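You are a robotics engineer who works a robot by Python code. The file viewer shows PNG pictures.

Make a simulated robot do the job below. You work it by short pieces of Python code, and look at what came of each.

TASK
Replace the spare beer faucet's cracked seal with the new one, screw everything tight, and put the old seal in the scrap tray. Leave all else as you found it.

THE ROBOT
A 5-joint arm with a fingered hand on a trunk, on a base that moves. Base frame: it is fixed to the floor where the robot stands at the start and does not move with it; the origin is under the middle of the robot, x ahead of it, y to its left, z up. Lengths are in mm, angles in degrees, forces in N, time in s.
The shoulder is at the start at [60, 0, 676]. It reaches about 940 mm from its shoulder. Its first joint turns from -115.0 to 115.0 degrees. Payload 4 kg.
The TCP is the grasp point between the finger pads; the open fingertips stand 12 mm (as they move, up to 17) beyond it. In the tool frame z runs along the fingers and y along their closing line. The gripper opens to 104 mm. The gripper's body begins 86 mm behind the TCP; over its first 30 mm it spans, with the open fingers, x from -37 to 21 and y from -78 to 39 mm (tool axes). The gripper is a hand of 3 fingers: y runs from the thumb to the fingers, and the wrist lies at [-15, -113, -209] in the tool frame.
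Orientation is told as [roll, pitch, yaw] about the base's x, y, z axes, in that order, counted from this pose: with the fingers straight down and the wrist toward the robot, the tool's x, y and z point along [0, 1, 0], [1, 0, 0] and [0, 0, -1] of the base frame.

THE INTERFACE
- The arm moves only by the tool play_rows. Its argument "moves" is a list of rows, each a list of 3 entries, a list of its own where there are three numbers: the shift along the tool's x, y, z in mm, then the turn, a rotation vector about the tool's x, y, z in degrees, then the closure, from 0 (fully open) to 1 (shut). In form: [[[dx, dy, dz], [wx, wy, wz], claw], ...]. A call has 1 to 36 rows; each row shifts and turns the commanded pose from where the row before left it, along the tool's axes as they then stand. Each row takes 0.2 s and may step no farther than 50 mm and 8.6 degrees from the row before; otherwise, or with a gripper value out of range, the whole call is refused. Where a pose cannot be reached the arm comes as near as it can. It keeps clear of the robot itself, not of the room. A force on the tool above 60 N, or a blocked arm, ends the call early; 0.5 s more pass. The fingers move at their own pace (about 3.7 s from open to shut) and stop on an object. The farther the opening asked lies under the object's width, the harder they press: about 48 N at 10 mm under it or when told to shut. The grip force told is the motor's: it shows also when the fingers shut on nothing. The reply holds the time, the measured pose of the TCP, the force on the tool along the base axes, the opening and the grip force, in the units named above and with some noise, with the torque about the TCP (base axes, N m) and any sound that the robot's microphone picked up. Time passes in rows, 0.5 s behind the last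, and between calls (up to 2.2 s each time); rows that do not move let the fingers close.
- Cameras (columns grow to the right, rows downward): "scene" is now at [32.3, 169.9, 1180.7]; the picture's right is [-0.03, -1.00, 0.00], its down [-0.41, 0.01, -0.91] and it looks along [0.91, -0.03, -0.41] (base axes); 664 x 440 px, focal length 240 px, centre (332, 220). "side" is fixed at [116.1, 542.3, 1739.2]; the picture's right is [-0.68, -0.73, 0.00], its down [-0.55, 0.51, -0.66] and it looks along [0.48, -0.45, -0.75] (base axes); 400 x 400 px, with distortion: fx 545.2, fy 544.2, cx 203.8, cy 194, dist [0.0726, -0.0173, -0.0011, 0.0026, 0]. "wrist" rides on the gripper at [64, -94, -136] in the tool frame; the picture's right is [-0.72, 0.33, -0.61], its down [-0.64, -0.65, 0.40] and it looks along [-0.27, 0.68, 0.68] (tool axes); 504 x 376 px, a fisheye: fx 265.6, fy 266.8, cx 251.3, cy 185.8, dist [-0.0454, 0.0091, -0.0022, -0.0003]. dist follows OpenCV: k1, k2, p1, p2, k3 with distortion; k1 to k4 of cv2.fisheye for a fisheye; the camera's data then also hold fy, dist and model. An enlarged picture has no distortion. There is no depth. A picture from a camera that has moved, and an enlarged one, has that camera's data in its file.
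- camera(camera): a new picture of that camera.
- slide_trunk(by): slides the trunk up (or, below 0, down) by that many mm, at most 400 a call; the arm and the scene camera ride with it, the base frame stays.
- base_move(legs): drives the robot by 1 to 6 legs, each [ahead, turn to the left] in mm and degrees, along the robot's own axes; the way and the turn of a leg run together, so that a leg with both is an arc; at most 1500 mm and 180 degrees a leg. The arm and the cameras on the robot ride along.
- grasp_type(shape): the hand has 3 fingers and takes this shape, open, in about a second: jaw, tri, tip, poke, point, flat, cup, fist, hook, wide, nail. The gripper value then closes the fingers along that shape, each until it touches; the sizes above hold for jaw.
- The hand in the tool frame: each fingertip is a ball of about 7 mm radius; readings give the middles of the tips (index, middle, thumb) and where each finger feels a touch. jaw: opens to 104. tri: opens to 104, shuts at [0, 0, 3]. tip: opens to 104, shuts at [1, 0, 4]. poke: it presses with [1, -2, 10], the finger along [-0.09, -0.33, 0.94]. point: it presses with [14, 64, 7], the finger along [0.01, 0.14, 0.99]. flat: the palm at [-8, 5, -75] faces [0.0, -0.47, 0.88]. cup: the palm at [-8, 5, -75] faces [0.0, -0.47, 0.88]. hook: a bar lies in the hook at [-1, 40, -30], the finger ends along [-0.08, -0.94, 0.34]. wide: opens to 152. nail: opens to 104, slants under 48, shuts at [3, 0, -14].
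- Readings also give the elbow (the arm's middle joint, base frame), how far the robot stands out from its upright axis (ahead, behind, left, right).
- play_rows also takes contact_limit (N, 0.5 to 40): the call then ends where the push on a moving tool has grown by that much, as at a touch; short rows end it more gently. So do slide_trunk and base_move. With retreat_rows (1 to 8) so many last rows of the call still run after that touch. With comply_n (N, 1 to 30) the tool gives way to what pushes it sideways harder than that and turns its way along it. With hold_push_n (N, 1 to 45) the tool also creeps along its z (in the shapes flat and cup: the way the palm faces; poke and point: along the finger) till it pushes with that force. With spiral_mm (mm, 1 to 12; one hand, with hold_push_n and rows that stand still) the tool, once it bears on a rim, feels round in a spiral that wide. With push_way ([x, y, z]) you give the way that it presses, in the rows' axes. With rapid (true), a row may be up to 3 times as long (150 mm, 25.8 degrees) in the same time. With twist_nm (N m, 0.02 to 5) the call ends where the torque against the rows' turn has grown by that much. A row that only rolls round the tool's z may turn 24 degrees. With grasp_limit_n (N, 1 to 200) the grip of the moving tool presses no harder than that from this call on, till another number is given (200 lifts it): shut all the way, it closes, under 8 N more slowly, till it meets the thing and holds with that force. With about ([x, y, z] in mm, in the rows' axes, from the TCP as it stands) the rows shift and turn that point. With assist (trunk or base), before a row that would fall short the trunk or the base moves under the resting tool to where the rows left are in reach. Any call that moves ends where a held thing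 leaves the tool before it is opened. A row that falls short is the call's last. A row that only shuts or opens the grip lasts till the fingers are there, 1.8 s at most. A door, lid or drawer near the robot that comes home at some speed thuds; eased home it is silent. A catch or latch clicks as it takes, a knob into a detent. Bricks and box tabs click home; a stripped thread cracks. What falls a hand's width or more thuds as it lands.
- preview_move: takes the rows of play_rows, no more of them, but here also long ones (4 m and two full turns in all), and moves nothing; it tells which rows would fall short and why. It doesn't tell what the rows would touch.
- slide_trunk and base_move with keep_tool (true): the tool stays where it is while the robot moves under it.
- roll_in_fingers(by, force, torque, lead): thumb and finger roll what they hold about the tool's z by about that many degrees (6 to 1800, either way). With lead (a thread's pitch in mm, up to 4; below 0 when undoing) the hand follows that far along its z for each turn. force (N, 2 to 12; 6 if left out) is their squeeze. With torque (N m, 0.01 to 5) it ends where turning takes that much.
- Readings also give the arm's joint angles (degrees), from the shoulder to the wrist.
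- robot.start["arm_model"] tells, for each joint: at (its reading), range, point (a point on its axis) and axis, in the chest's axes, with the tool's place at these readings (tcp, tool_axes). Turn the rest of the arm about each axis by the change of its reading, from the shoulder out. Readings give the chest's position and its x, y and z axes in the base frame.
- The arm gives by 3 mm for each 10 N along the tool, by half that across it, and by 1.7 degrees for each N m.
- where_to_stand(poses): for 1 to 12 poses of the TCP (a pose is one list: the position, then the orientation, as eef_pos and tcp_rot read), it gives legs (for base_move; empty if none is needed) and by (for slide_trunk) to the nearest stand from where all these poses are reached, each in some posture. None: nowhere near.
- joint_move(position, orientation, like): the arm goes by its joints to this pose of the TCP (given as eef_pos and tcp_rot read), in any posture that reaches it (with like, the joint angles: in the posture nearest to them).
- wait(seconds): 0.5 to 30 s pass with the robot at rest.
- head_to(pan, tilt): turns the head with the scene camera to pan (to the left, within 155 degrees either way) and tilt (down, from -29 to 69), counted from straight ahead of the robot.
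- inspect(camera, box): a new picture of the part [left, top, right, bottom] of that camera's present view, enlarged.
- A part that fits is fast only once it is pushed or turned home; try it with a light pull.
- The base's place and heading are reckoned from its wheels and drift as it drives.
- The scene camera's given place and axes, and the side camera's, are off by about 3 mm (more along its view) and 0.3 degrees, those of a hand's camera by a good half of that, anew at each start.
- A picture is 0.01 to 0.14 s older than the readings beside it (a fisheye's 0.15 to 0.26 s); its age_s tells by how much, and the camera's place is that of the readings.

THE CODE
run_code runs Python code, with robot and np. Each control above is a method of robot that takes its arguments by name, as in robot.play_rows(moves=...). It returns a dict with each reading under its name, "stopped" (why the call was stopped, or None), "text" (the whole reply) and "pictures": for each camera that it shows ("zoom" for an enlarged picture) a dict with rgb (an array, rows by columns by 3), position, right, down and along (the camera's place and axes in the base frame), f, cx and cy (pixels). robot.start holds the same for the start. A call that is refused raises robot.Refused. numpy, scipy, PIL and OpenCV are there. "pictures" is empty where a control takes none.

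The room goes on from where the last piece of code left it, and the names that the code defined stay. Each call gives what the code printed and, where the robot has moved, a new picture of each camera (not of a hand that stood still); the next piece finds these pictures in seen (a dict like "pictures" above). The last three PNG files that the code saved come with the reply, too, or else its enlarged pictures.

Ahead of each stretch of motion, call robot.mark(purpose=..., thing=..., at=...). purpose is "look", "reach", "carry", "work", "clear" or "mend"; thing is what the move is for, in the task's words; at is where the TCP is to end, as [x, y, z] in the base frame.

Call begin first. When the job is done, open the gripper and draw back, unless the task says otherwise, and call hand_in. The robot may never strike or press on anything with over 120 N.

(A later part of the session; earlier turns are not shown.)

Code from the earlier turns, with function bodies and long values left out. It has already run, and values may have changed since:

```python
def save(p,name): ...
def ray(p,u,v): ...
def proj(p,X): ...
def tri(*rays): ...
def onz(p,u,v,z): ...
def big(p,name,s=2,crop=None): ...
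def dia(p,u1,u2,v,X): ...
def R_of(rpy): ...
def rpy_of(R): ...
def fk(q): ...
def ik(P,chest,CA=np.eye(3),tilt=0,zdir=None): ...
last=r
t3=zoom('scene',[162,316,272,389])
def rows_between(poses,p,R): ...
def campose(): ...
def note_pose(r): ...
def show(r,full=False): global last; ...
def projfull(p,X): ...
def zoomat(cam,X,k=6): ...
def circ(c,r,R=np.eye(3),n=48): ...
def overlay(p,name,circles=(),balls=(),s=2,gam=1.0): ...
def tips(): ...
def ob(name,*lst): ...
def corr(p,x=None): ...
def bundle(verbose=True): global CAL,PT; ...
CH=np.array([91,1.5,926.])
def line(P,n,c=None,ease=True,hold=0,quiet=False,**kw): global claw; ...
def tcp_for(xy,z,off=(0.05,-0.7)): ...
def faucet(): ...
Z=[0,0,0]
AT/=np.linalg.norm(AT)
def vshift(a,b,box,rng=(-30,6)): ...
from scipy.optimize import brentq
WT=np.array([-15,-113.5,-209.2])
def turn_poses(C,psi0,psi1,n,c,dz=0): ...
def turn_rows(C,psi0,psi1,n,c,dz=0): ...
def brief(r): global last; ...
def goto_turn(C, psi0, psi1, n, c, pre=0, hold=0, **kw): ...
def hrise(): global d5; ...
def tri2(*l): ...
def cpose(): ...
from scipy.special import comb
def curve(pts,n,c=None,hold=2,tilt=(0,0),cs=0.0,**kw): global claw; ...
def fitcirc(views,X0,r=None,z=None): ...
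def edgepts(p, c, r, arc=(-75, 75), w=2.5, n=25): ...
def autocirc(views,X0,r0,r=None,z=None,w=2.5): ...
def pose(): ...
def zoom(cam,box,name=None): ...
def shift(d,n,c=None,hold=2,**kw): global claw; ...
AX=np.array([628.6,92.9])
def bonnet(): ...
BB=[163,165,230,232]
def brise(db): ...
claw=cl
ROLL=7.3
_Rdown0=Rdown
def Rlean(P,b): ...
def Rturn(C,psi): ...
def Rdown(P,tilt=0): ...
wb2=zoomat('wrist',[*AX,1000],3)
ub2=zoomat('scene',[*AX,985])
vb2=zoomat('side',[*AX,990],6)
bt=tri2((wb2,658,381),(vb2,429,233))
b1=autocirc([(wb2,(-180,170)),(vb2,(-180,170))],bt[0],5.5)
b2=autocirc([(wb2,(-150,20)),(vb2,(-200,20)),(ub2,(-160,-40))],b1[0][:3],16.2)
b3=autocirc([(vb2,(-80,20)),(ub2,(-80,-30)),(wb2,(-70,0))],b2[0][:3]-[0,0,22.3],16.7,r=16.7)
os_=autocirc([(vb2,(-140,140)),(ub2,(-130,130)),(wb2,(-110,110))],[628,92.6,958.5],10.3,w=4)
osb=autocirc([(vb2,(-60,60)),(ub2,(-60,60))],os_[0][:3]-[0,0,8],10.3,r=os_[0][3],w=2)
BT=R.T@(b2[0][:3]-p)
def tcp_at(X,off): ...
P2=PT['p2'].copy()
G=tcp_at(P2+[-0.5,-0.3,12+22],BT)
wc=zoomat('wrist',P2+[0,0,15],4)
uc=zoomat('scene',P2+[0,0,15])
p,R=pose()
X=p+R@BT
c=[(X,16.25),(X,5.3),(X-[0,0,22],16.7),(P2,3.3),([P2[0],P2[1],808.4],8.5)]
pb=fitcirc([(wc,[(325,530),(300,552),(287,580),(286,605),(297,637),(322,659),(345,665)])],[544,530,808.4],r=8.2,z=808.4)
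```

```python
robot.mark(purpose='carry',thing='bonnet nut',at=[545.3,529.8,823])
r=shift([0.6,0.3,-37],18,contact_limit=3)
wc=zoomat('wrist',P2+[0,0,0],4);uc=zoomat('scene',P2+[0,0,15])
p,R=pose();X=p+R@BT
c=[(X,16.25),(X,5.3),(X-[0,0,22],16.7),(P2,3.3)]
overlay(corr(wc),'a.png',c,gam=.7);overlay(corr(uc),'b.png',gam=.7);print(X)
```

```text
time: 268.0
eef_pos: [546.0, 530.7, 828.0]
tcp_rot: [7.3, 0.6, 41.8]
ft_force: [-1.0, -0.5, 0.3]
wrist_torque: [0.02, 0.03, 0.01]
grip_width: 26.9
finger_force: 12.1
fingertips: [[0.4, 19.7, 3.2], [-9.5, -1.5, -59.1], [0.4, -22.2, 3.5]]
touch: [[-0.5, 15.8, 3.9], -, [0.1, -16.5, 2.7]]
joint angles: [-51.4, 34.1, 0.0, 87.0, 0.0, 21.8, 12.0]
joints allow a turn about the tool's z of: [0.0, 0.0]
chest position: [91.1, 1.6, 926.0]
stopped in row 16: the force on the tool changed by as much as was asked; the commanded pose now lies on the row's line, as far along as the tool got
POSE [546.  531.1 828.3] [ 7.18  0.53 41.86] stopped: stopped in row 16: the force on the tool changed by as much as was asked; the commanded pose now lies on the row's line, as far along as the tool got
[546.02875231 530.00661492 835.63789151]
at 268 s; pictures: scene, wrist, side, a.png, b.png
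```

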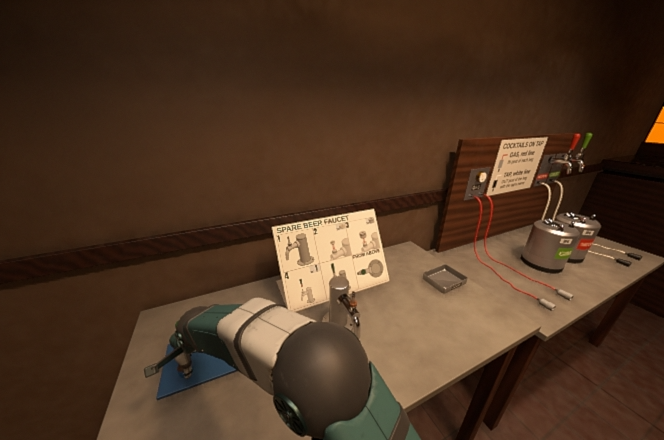

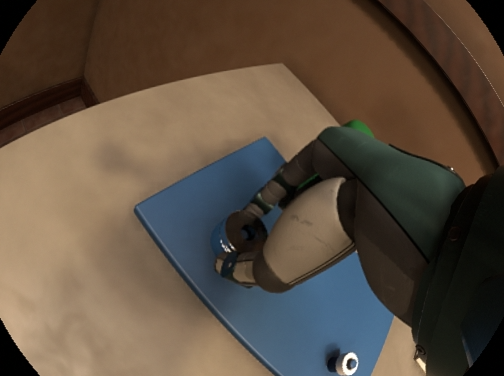

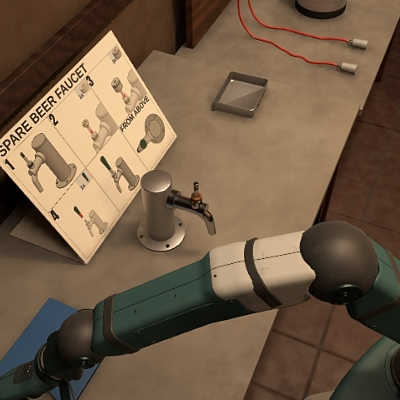

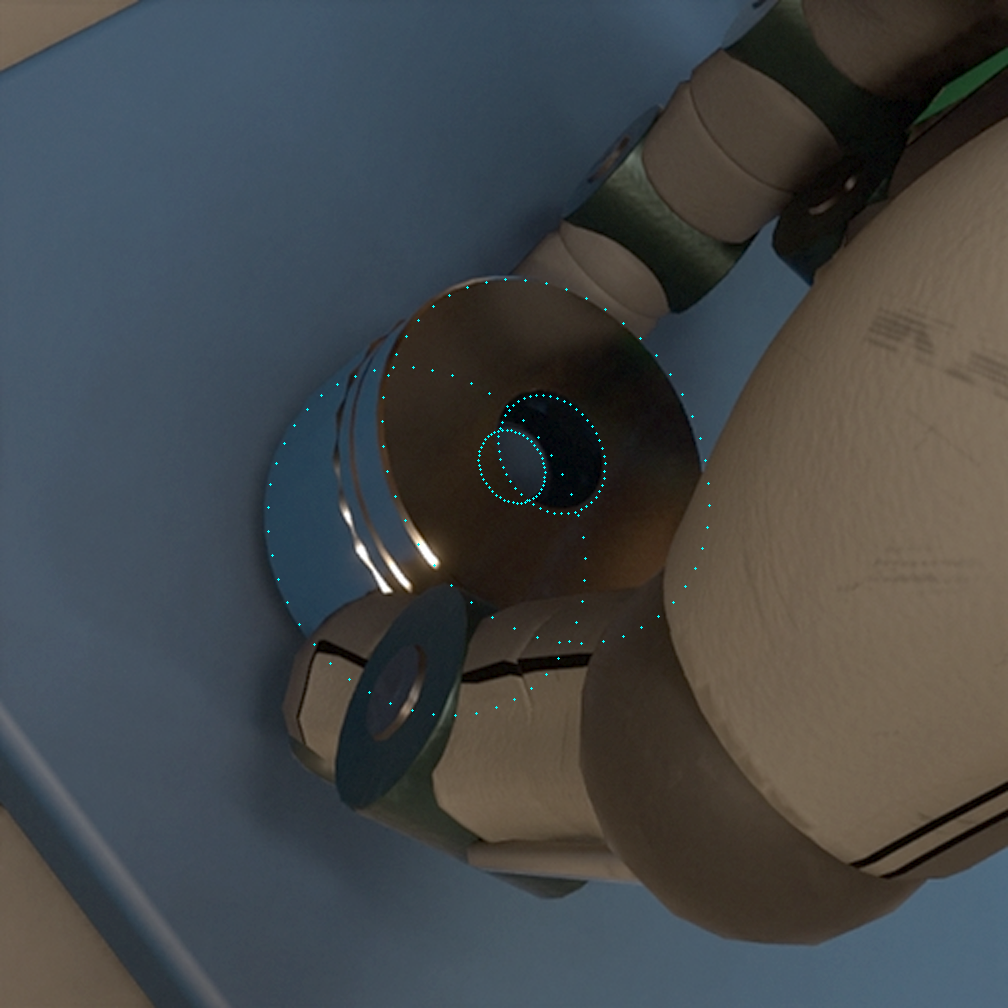

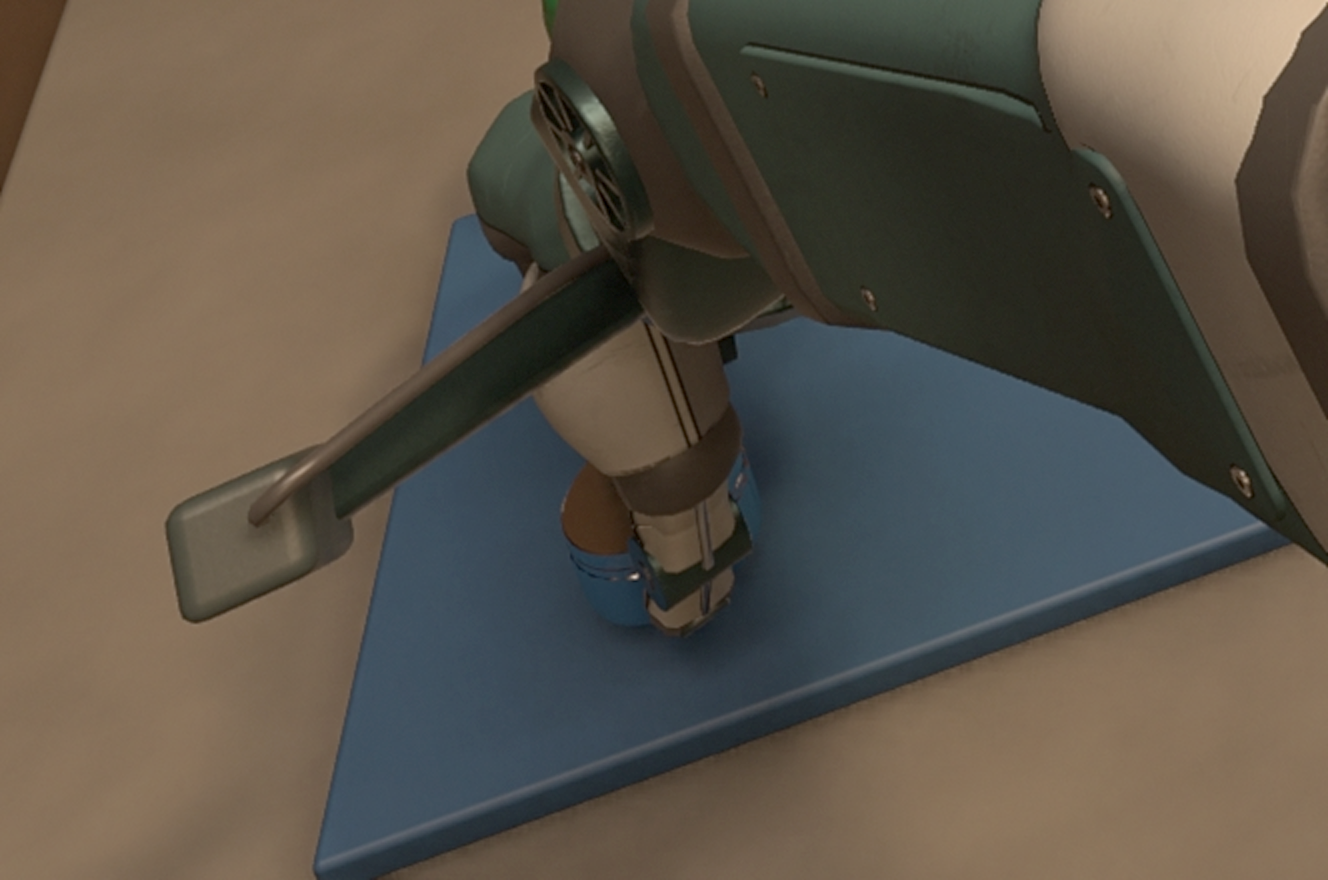

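```python
robot.mark(purpose='carry',thing='bonnet nut',at=[544.3,531.4,823])
R=pose()[1]
def rv(d,c): return [[float(x) for x in R.T@np.array(d,float)],Z,c]
r=robot.play_rows(moves=[rv([-1.8,0.3,0],1.0)]+[rv([0,0,-1.2],1.0)]*8+[[Z,Z,1.0]]*2,contact_limit=3);show(r)
wc=zoomat('wrist',P2+[0,0,0],4)
p,R=pose();X=p+R@BT
overlay(corr(wc),'a.png',gam=.7);print(X)
```

```text
time: 270.1
eef_pos: [544.9, 531.3, 823.9]
tcp_rot: [7.3, 0.5, 41.8]
ft_force: [-0.2, -0.2, 0.6]
wrist_torque: [0.04, 0.0, -0.02]
grip_width: 26.9
finger_force: 11.7
fingertips: [[0.4, 19.7, 3.2], [-9.5, -1.5, -59.1], [0.4, -22.2, 3.5]]
touch: [[0.0, 16.4, 3.5], -, [0.3, -16.0, 3.1]]
joint angles: [-51.4, 34.3, 0.0, 87.4, 0.0, 21.1, 12.1]
joints allow a turn about the tool's z of: [0.0, 0.0]
chest position: [91.1, 1.5, 926.0]
stopped in row 8: the force on the tool changed by as much as was asked; the commanded pose now lies on the row's line, as far along as the tool got
POSE [544.8 531.5 824.9] [ 7.22  0.38 41.97] stopped: stopped in row 8: the force on the tool changed by as much as was asked; the commanded pose now lies on the row's line, as far along as the tool got
[544.79929277 530.43533687 832.23937167]
at 270 s; pictures: scene, wrist, side, a.png
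```

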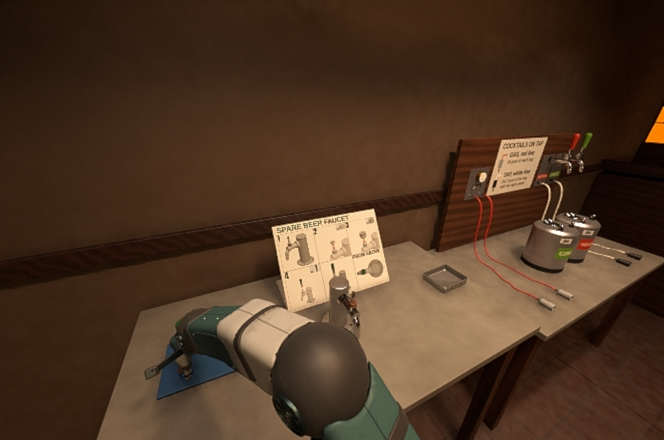

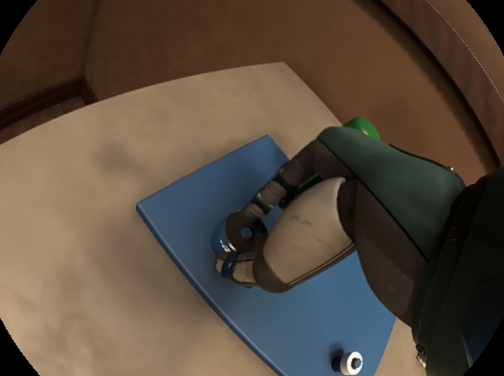

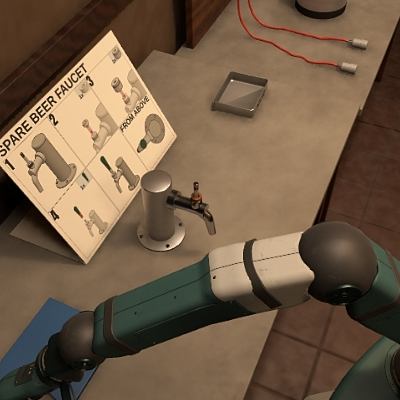

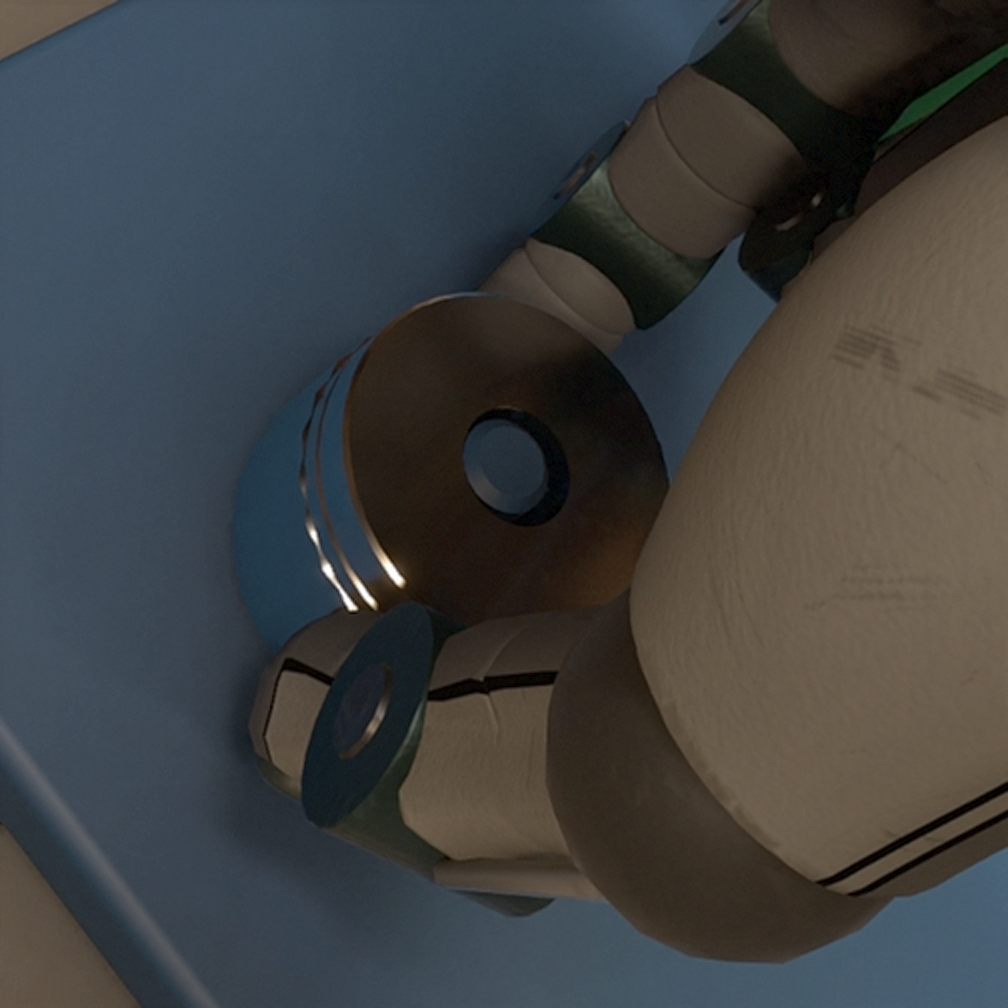

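```python
BPEG=pose()[0].copy()
def curve(pts,n,c=None,hold=2,roll=None,tilt=(0,0),cs=0.0,**kw):
    global claw,ROLL
    p,R=pose();P=np.array([p]+[np.array(a,float) for a in pts]);m=len(P)-1
    t=np.linspace(0,1,400);B=sum(comb(m,k)*(t**k*(1-t)**(m-k))[:,None]*P[k] for k in range(m+1))
    L=np.r_[0,np.cumsum(np.linalg.norm(np.diff(B,axis=0),axis=1))];c=claw if c is None else c;poses=[]
    roll=ROLL if roll is None else roll
    for i in range(1,n+1):
        s=i/n;s=s*s*(3-2*s);X=np.array([np.interp(s*L[-1],L,B[:,k]) for k in range(3)])
        poses.append((X,Rlean(X,ROLL+(roll-ROLL)*s,tilt[0]+(tilt[1]-tilt[0])*s),c if s>=cs else claw))
    poses+=[poses[-1]]*hold;rows=rows_between(poses,p,R)
    pv=robot.preview_move(moves=rows)['text']
    if 'every row is in reach' not in pv: print(pv);raise RuntimeError('reach')
    r=robot.play_rows(moves=rows,**kw);claw=c;ROLL=roll;show(r);return r
def Rlean(P,b,tilt=0):
    y0=rpy_of(_Rdown0(P))[2]
    def g(yaw):
        R=R_of([b,-tilt,yaw]);W=np.array(P)+R@WT-(CH+[60,0,0]);a=R@AT
        return W[0]*a[1]-W[1]*a[0]
    return R_of([b,-tilt,brentq(g,y0-60,y0+60)])
def tcp_at(X,off,roll=None,tilt=0):
    P=np.array(X,float)
    for i in range(3): P=np.array(X,float)-Rlean(P,ROLL if roll is None else roll,tilt)@off
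    return P
robot.mark(purpose='clear',thing='bonnet nut',at=(BPEG+[0,0,45]).tolist())
r=robot.play_rows(moves=[[Z,Z,0.58]]);claw=0.58;brief(r)
PC=np.array([0.2,-0.5,3.3])
OS=np.array([628.4,92.4,957.3])
G=tcp_at(OS+[0,0,16],PC,12)
robot.mark(purpose='reach',thing='old cracked seal',at=G.tolist())
p=pose()[0]
r=curve([p+[0,0,120],p+[-5,-10,200],[600,250,1090],[G[0],G[1],1090],[G[0],G[1],1060],G],24,c=0.66,roll=12,cs=0.4)
def sealc(): return [([628.4,92.3,960],10.2),([628.4,92.3,952],10.2),([*AX,996],3.3)]
def three(X,c,k=3,tp=True):
    w=zoomat('wrist',X,k);u=zoomat('scene',X);v=zoomat('side',X,6);t=tips() if tp else ()
    overlay(corr(w),'a.png',c,t,gam=.7);overlay(corr(u),'b.png',c,t,gam=.7);overlay(corr(v),'c.png',c,t,gam=.7);return w,u,v
w,u,v=three([*AX,972],sealc())
p,R=pose();print(p+R@PC)
```

```text
t 271.2 pinch [544.2 531.7 821.2] rpy [ 7.2  0.4 42. ] F [-0.02, -0.31, 0.87] T [0.02, 0.01, -0.01] w 43.9 0.1 None None 
time: 276.5
eef_pos: [628.0, 89.8, 976.3]
tcp_rot: [12.1, 0.0, -7.8]
ft_force: [-0.9, 0.0, 0.4]
mean force: [0.45, 0.43, -0.11]
wrist_torque: [-0.01, -0.04, -0.01]
grip_width: 32.8
finger_force: 0.1
fingertips: [[-0.5, 24.2, 3.4], [-9.1, -3.6, -47.4], [0.1, -25.7, 3.3]]
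joint angles: [-7.6, -4.0, 0.0, 114.5, 0.0, 30.8, 19.5]
joints allow a turn about the tool's z of: [0.0, 0.0]
chest position: [91.1, 1.5, 926.0]
POSE [627.6  89.8 977.2] [11.97  0.03 -7.75] stopped: None
[627.2393578   90.75293164 974.01978959]
at 277 s; pictures: scene, wrist, side, a.png, b.png, c.png
```

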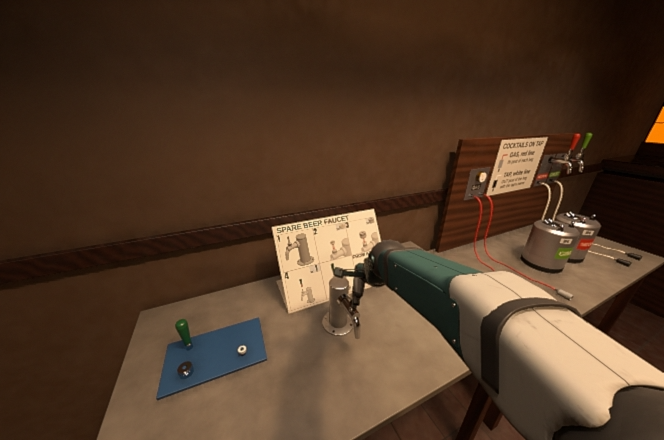

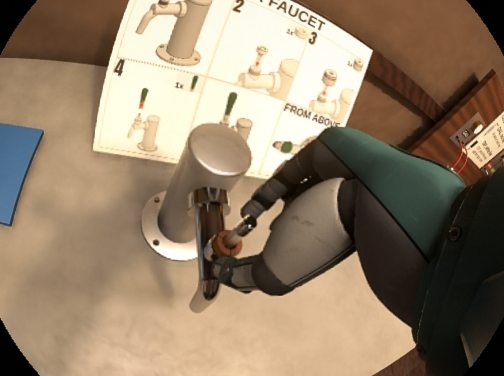

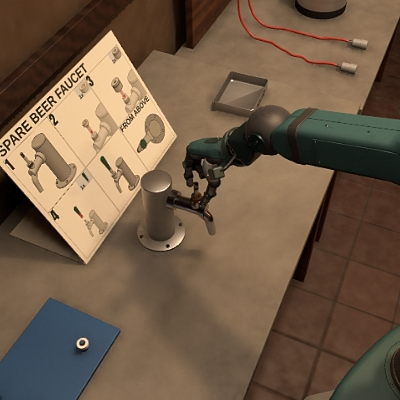

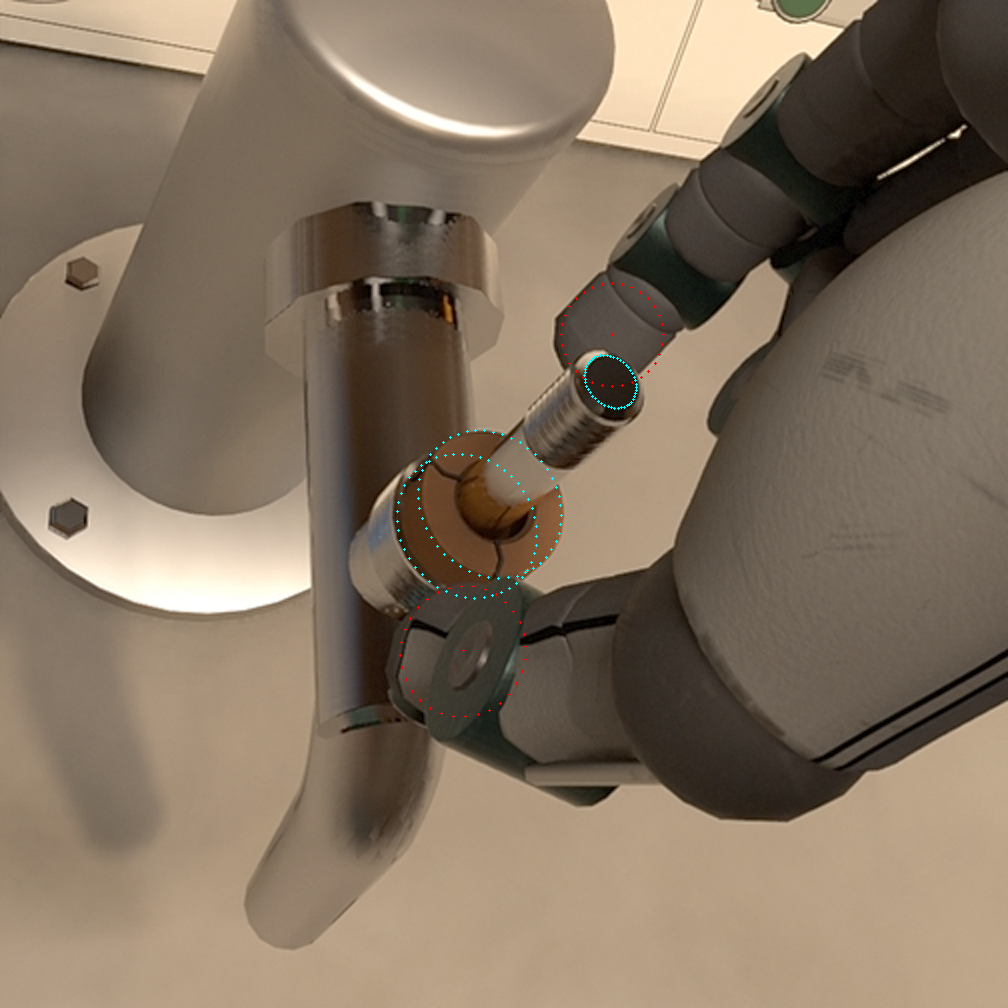

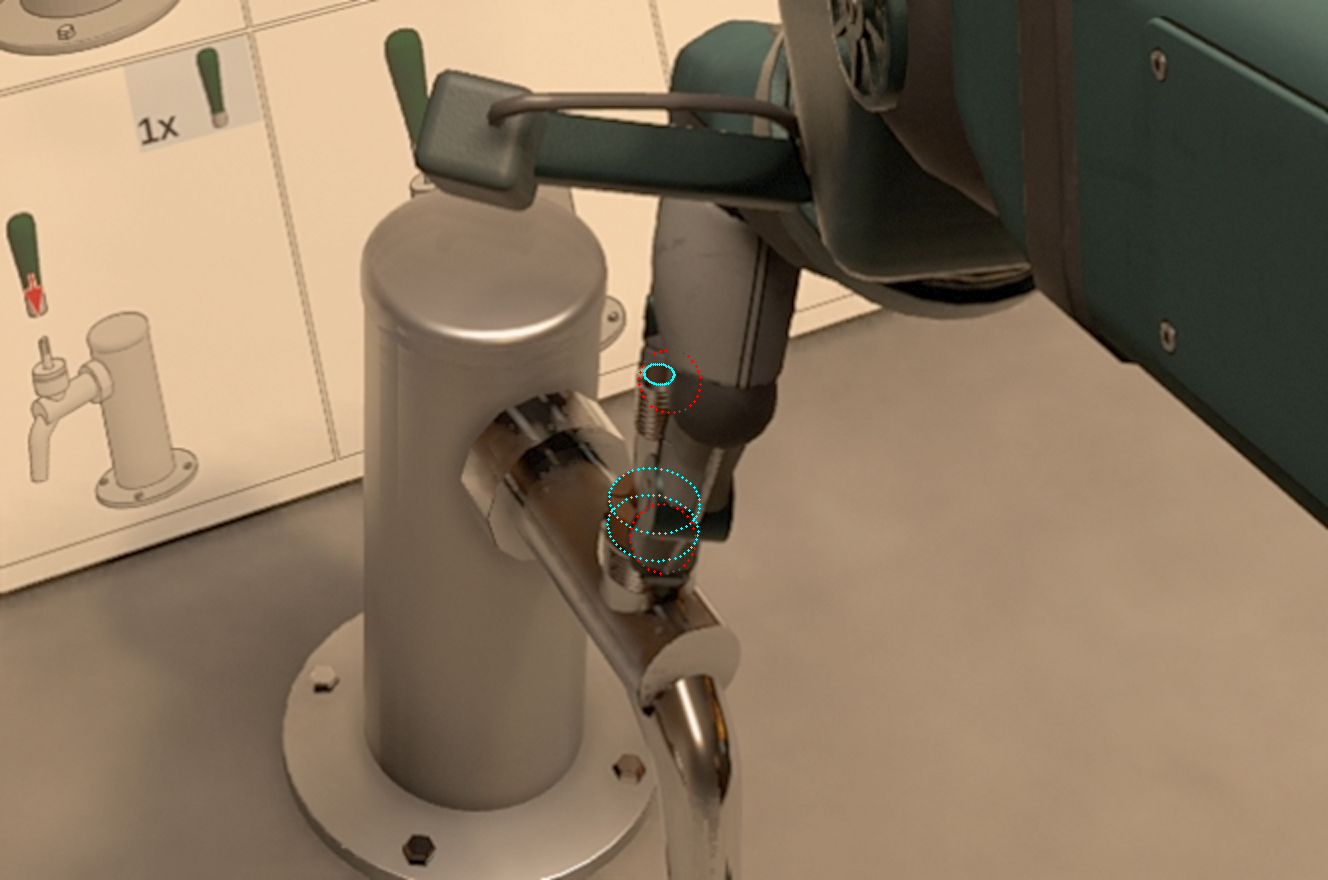

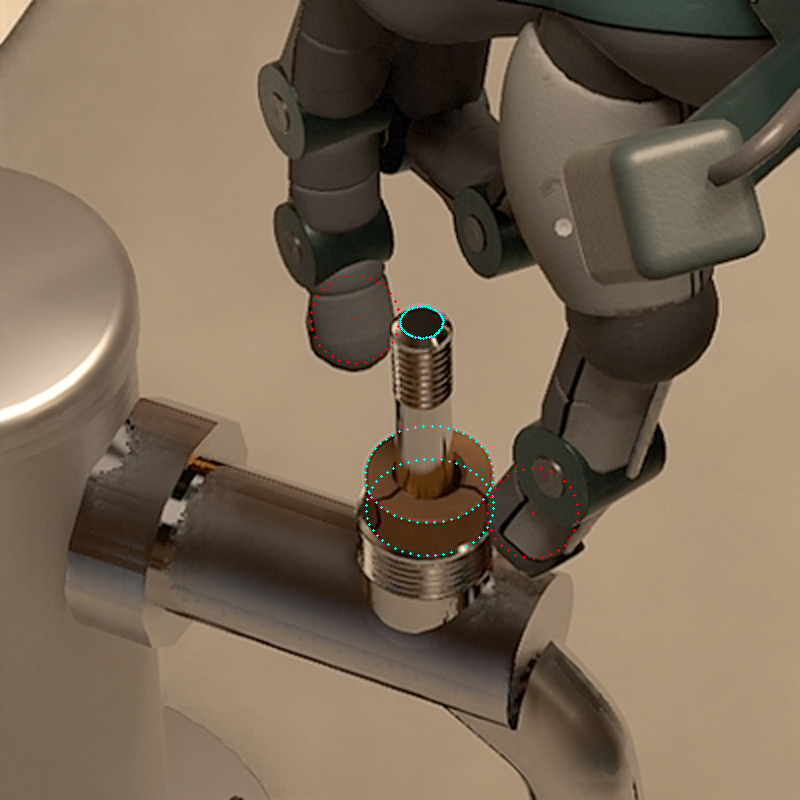

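```python
robot.mark(purpose='reach',thing='old cracked seal',at=[628.7,91.3,961])
r=shift([1.1,1.5,-16.2],5,hold=0,contact_limit=4)
p,R=pose();print(p+R@PC)
if not r['stopped']:
    r=robot.play_rows(moves=[[Z,Z,1.0]]*4,grasp_limit_n=8);claw=1.0;show(r)
w,u,v=three([*AX,965],sealc(),4)
```

```text
time: 278.0
eef_pos: [627.4, 90.5, 960.8]
tcp_rot: [12.2, 0.0, -7.8]
ft_force: [-0.2, 0.1, -0.4]
wrist_torque: [0.0, -0.02, 0.0]
grip_width: 32.8
finger_force: 0.1
fingertips: [[-0.5, 24.2, 3.4], [-9.1, -3.6, -47.4], [0.1, -25.7, 3.3]]
joint angles: [-7.6, -3.2, 0.0, 116.3, 0.0, 28.1, 19.5]
joints allow a turn about the tool's z of: [0.0, 0.0]
chest position: [91.1, 1.5, 926.0]
POSE [627.9  90.2 960.9] [ 1.206e+01 -1.000e-02 -7.700e+00] stopped: None
[627.47981313  91.09734734 957.72987123]
time: 280.3
eef_pos: [629.2, 89.5, 960.2]
tcp_rot: [12.2, -0.1, -7.8]
ft_force: [2.4, -2.1, 0.2]
mean force: [1.82, -1.2, 0.0]
wrist_torque: [0.02, 0.01, -0.01]
grip_width: 12.8
finger_force: 8.1
fingertips: [[1.5, 13.4, 4.4], [-8.1, -2.5, -57.0], [-0.3, -15.3, 2.4]]
touch: [[1.8, 10.4, 4.6], -, [2.2, -10.6, 2.5]]
joint angles: [-7.6, -3.1, 0.0, 116.3, 0.0, 28.1, 19.5]
joints allow a turn about the tool's z of: [0.0, 0.0]
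chest position: [91.4, 1.2, 926.0]
POSE [628.6  90.1 961. ] [12.06 -0.06 -7.81] stopped: None
at 280 s; pictures: scene, wrist, side, a.png, b.png, c.png
```

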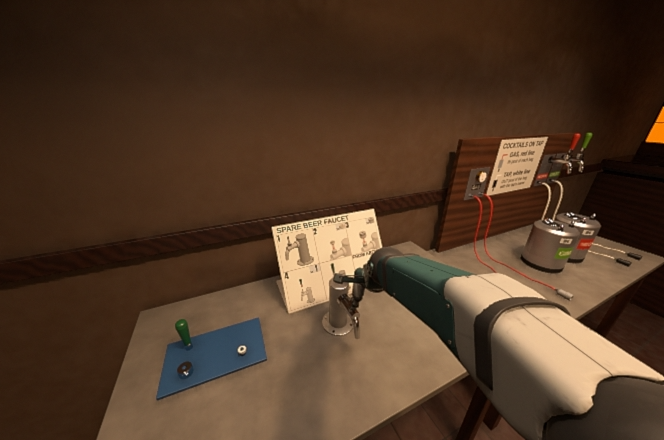

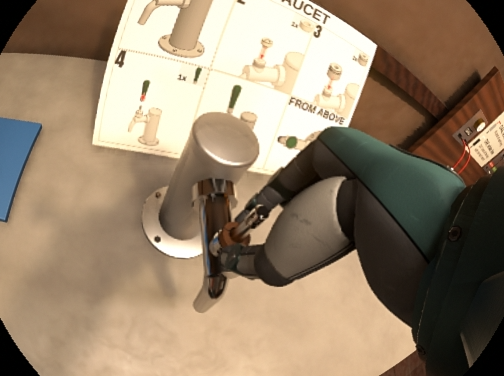

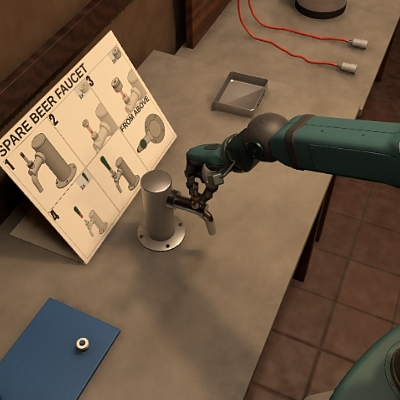

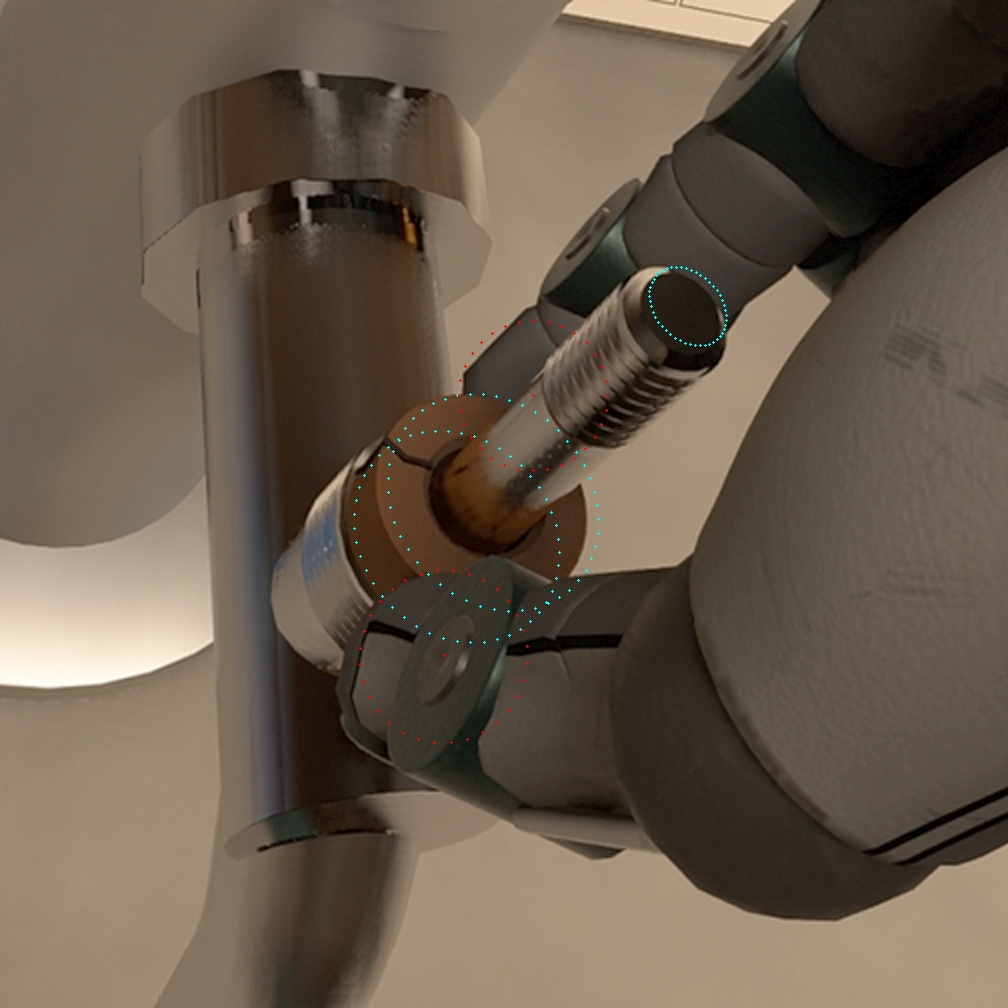

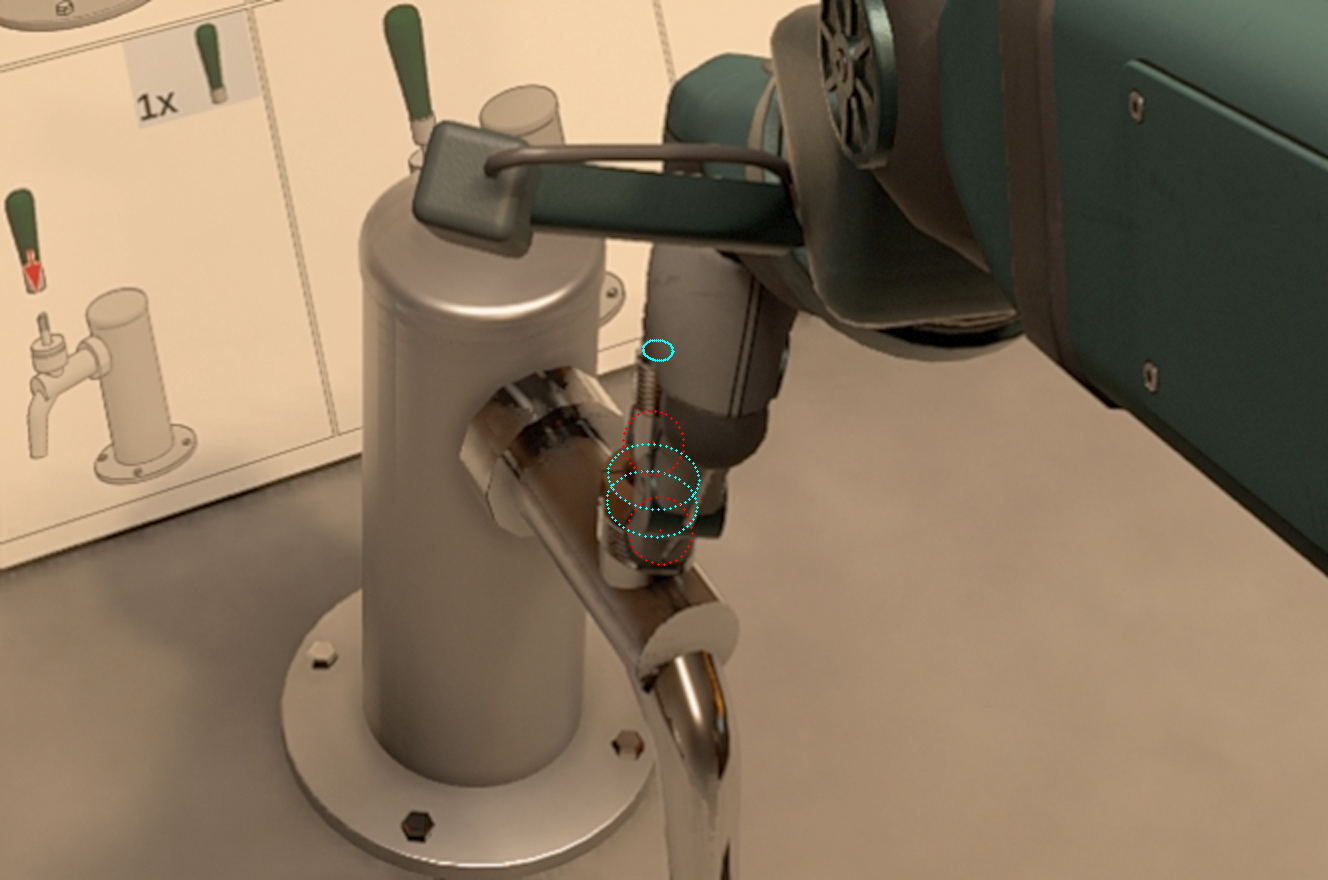

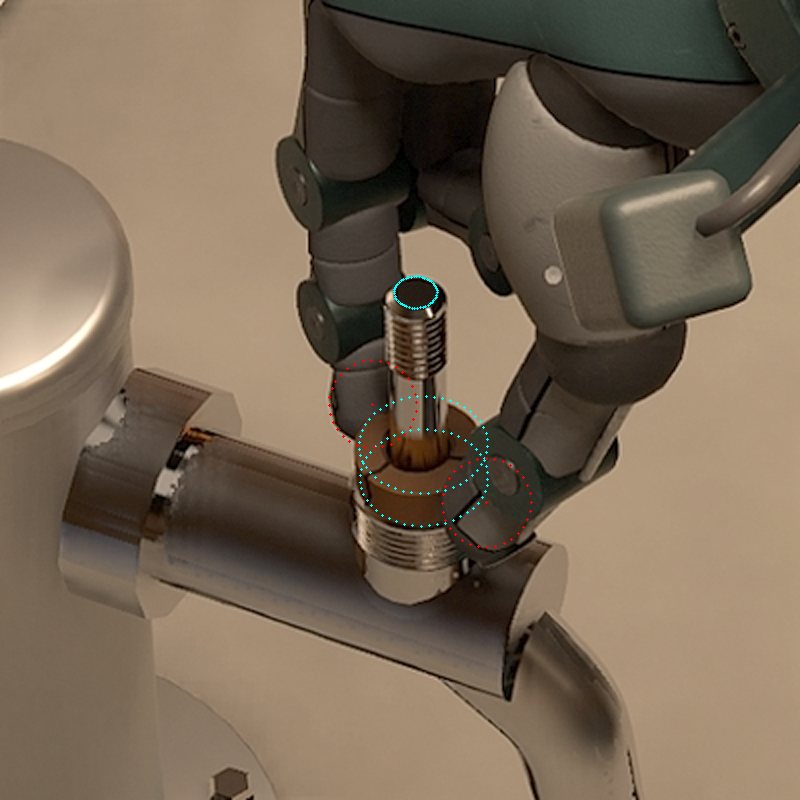

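```python
SG,SGR=pose()
robot.mark(purpose='carry',thing='old cracked seal',at=(SG+[0,0,58]).tolist())
r=shift([0.3,0.3,58],13,contact_limit=6)
w,u,v=three([*AX,995],[],3,False)
p,R=pose();print(np.mean([PT['tr%d'%i] for i in range(4)],0))
```

```text
time: 283.2
eef_pos: [627.4, 91.0, 1016.3]
tcp_rot: [12.2, 0.0, -7.8]
ft_force: [0.1, -0.3, -0.2]
wrist_torque: [0.02, -0.01, 0.0]
grip_width: 2.8
finger_force: 0.0
fingertips: [[1.0, 5.2, 4.4], [-8.4, -4.1, -51.2], [0.1, -10.4, 1.9]]
joint angles: [-7.7, -5.2, 0.0, 109.2, 0.0, 37.3, 19.6]
joints allow a turn about the tool's z of: [0.0, 0.0]
chest position: [91.1, 1.4, 926.0]
heard: thud
stopped in row 13: the held thing left the tool; the commanded pose is now the measured one
POSE [ 628.    91.2 1016.7] [12.11 -0.13 -7.77] stopped: stopped in row 13: the held thing left the tool; the commanded pose is now the measured one
[ 907.13703523 -320.42490022  830.61531018]
at 284 s; pictures: scene, wrist, side, a.png, b.png, c.png
```

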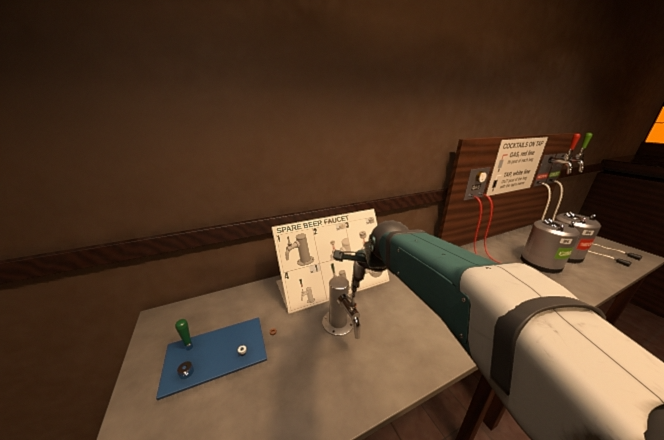

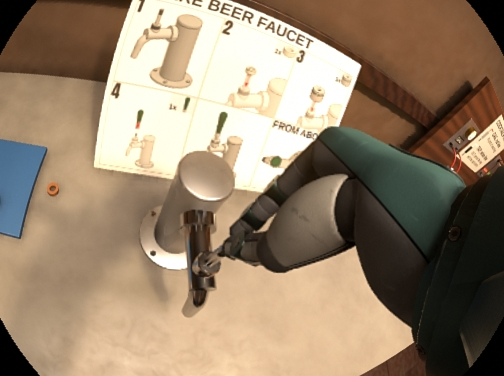

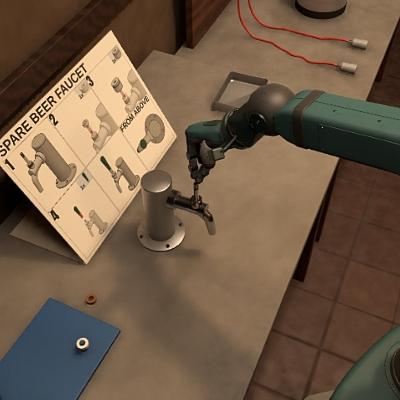

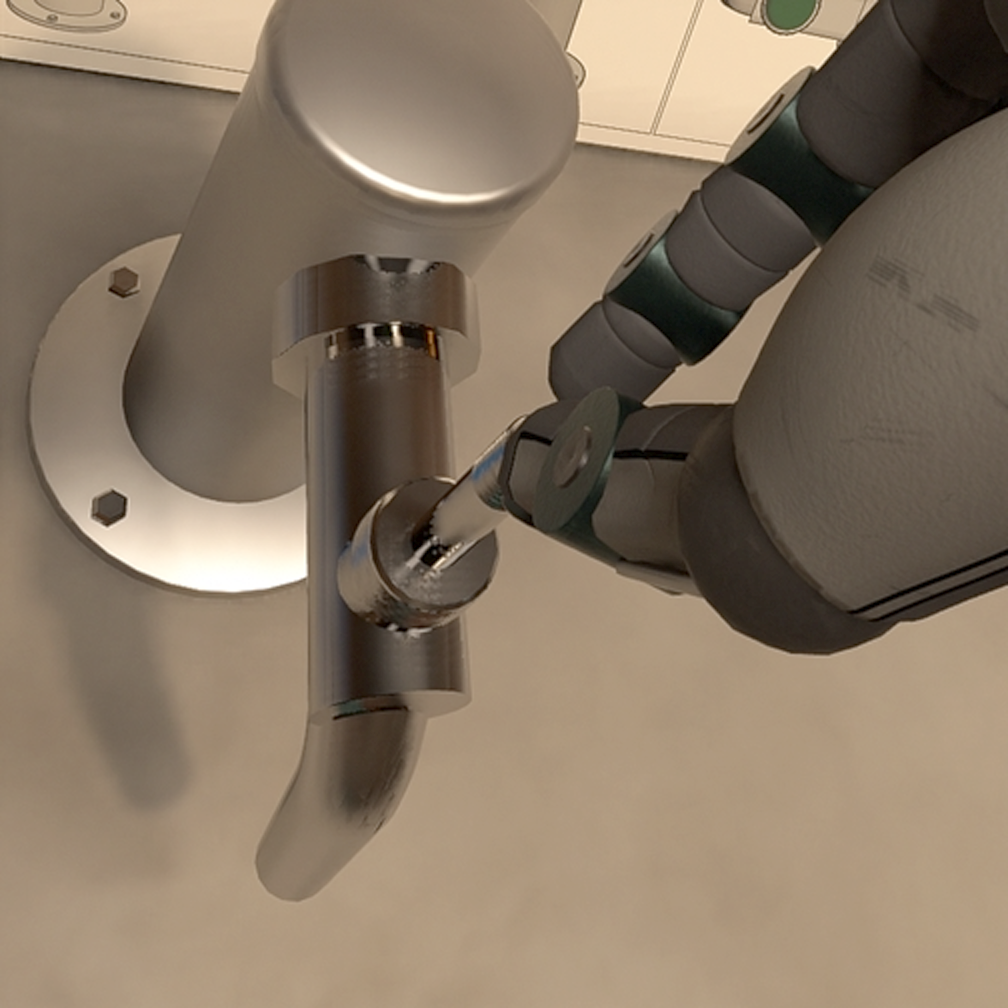

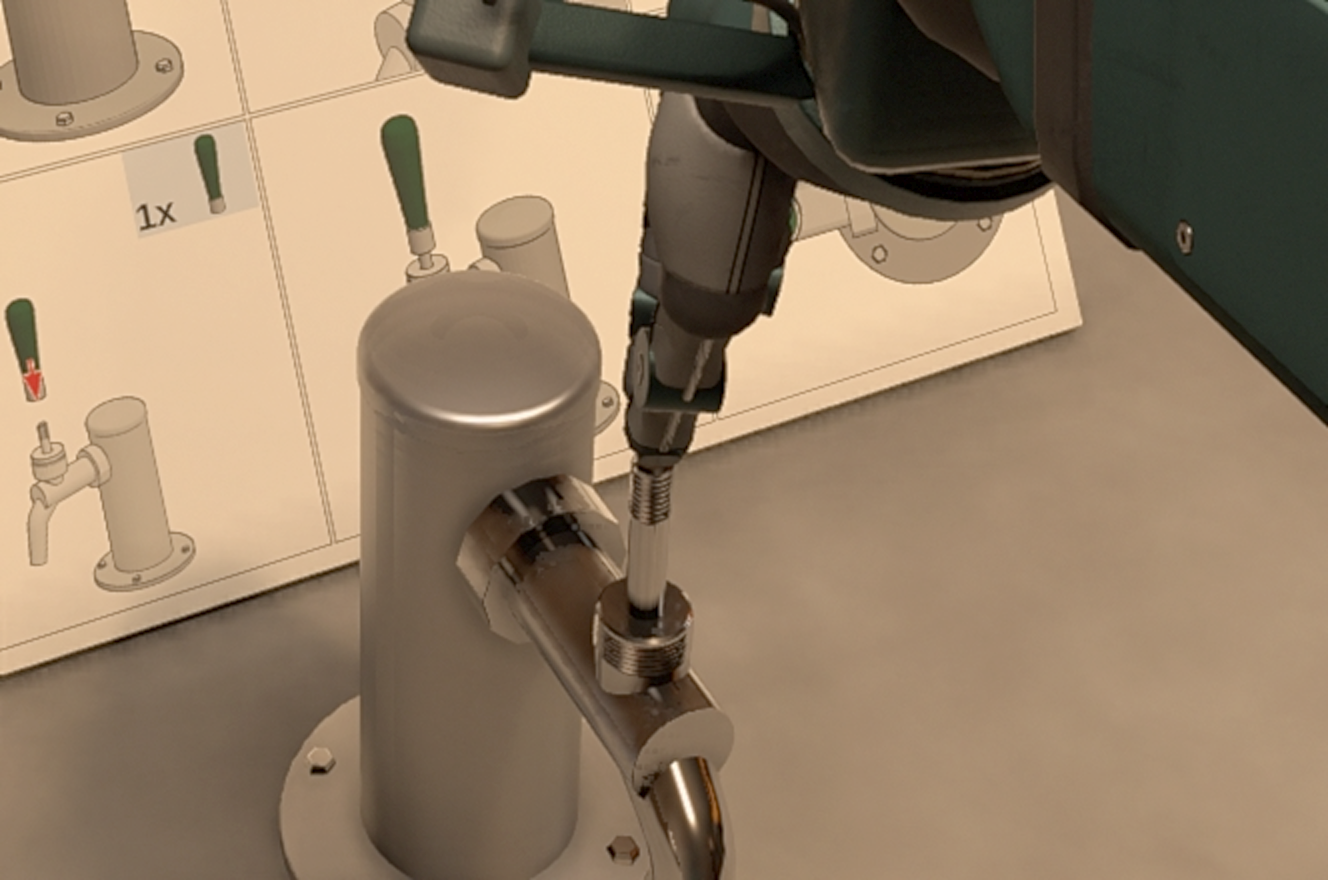

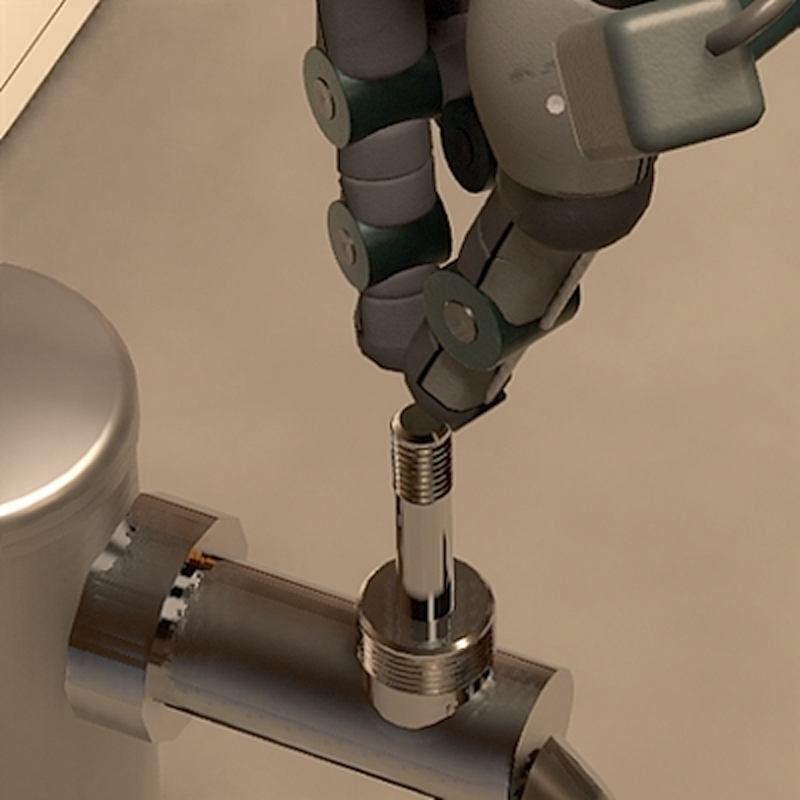

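```python
sd=dict(seen['side']);sd['g']='side';X=onz(corr(sd),91,298,806);print(X)
w,u,v=three(X,[],6,False)
```

```text
[674.3 331.4 806. ]
at 284 s; pictures: a.png, b.png, c.png
```

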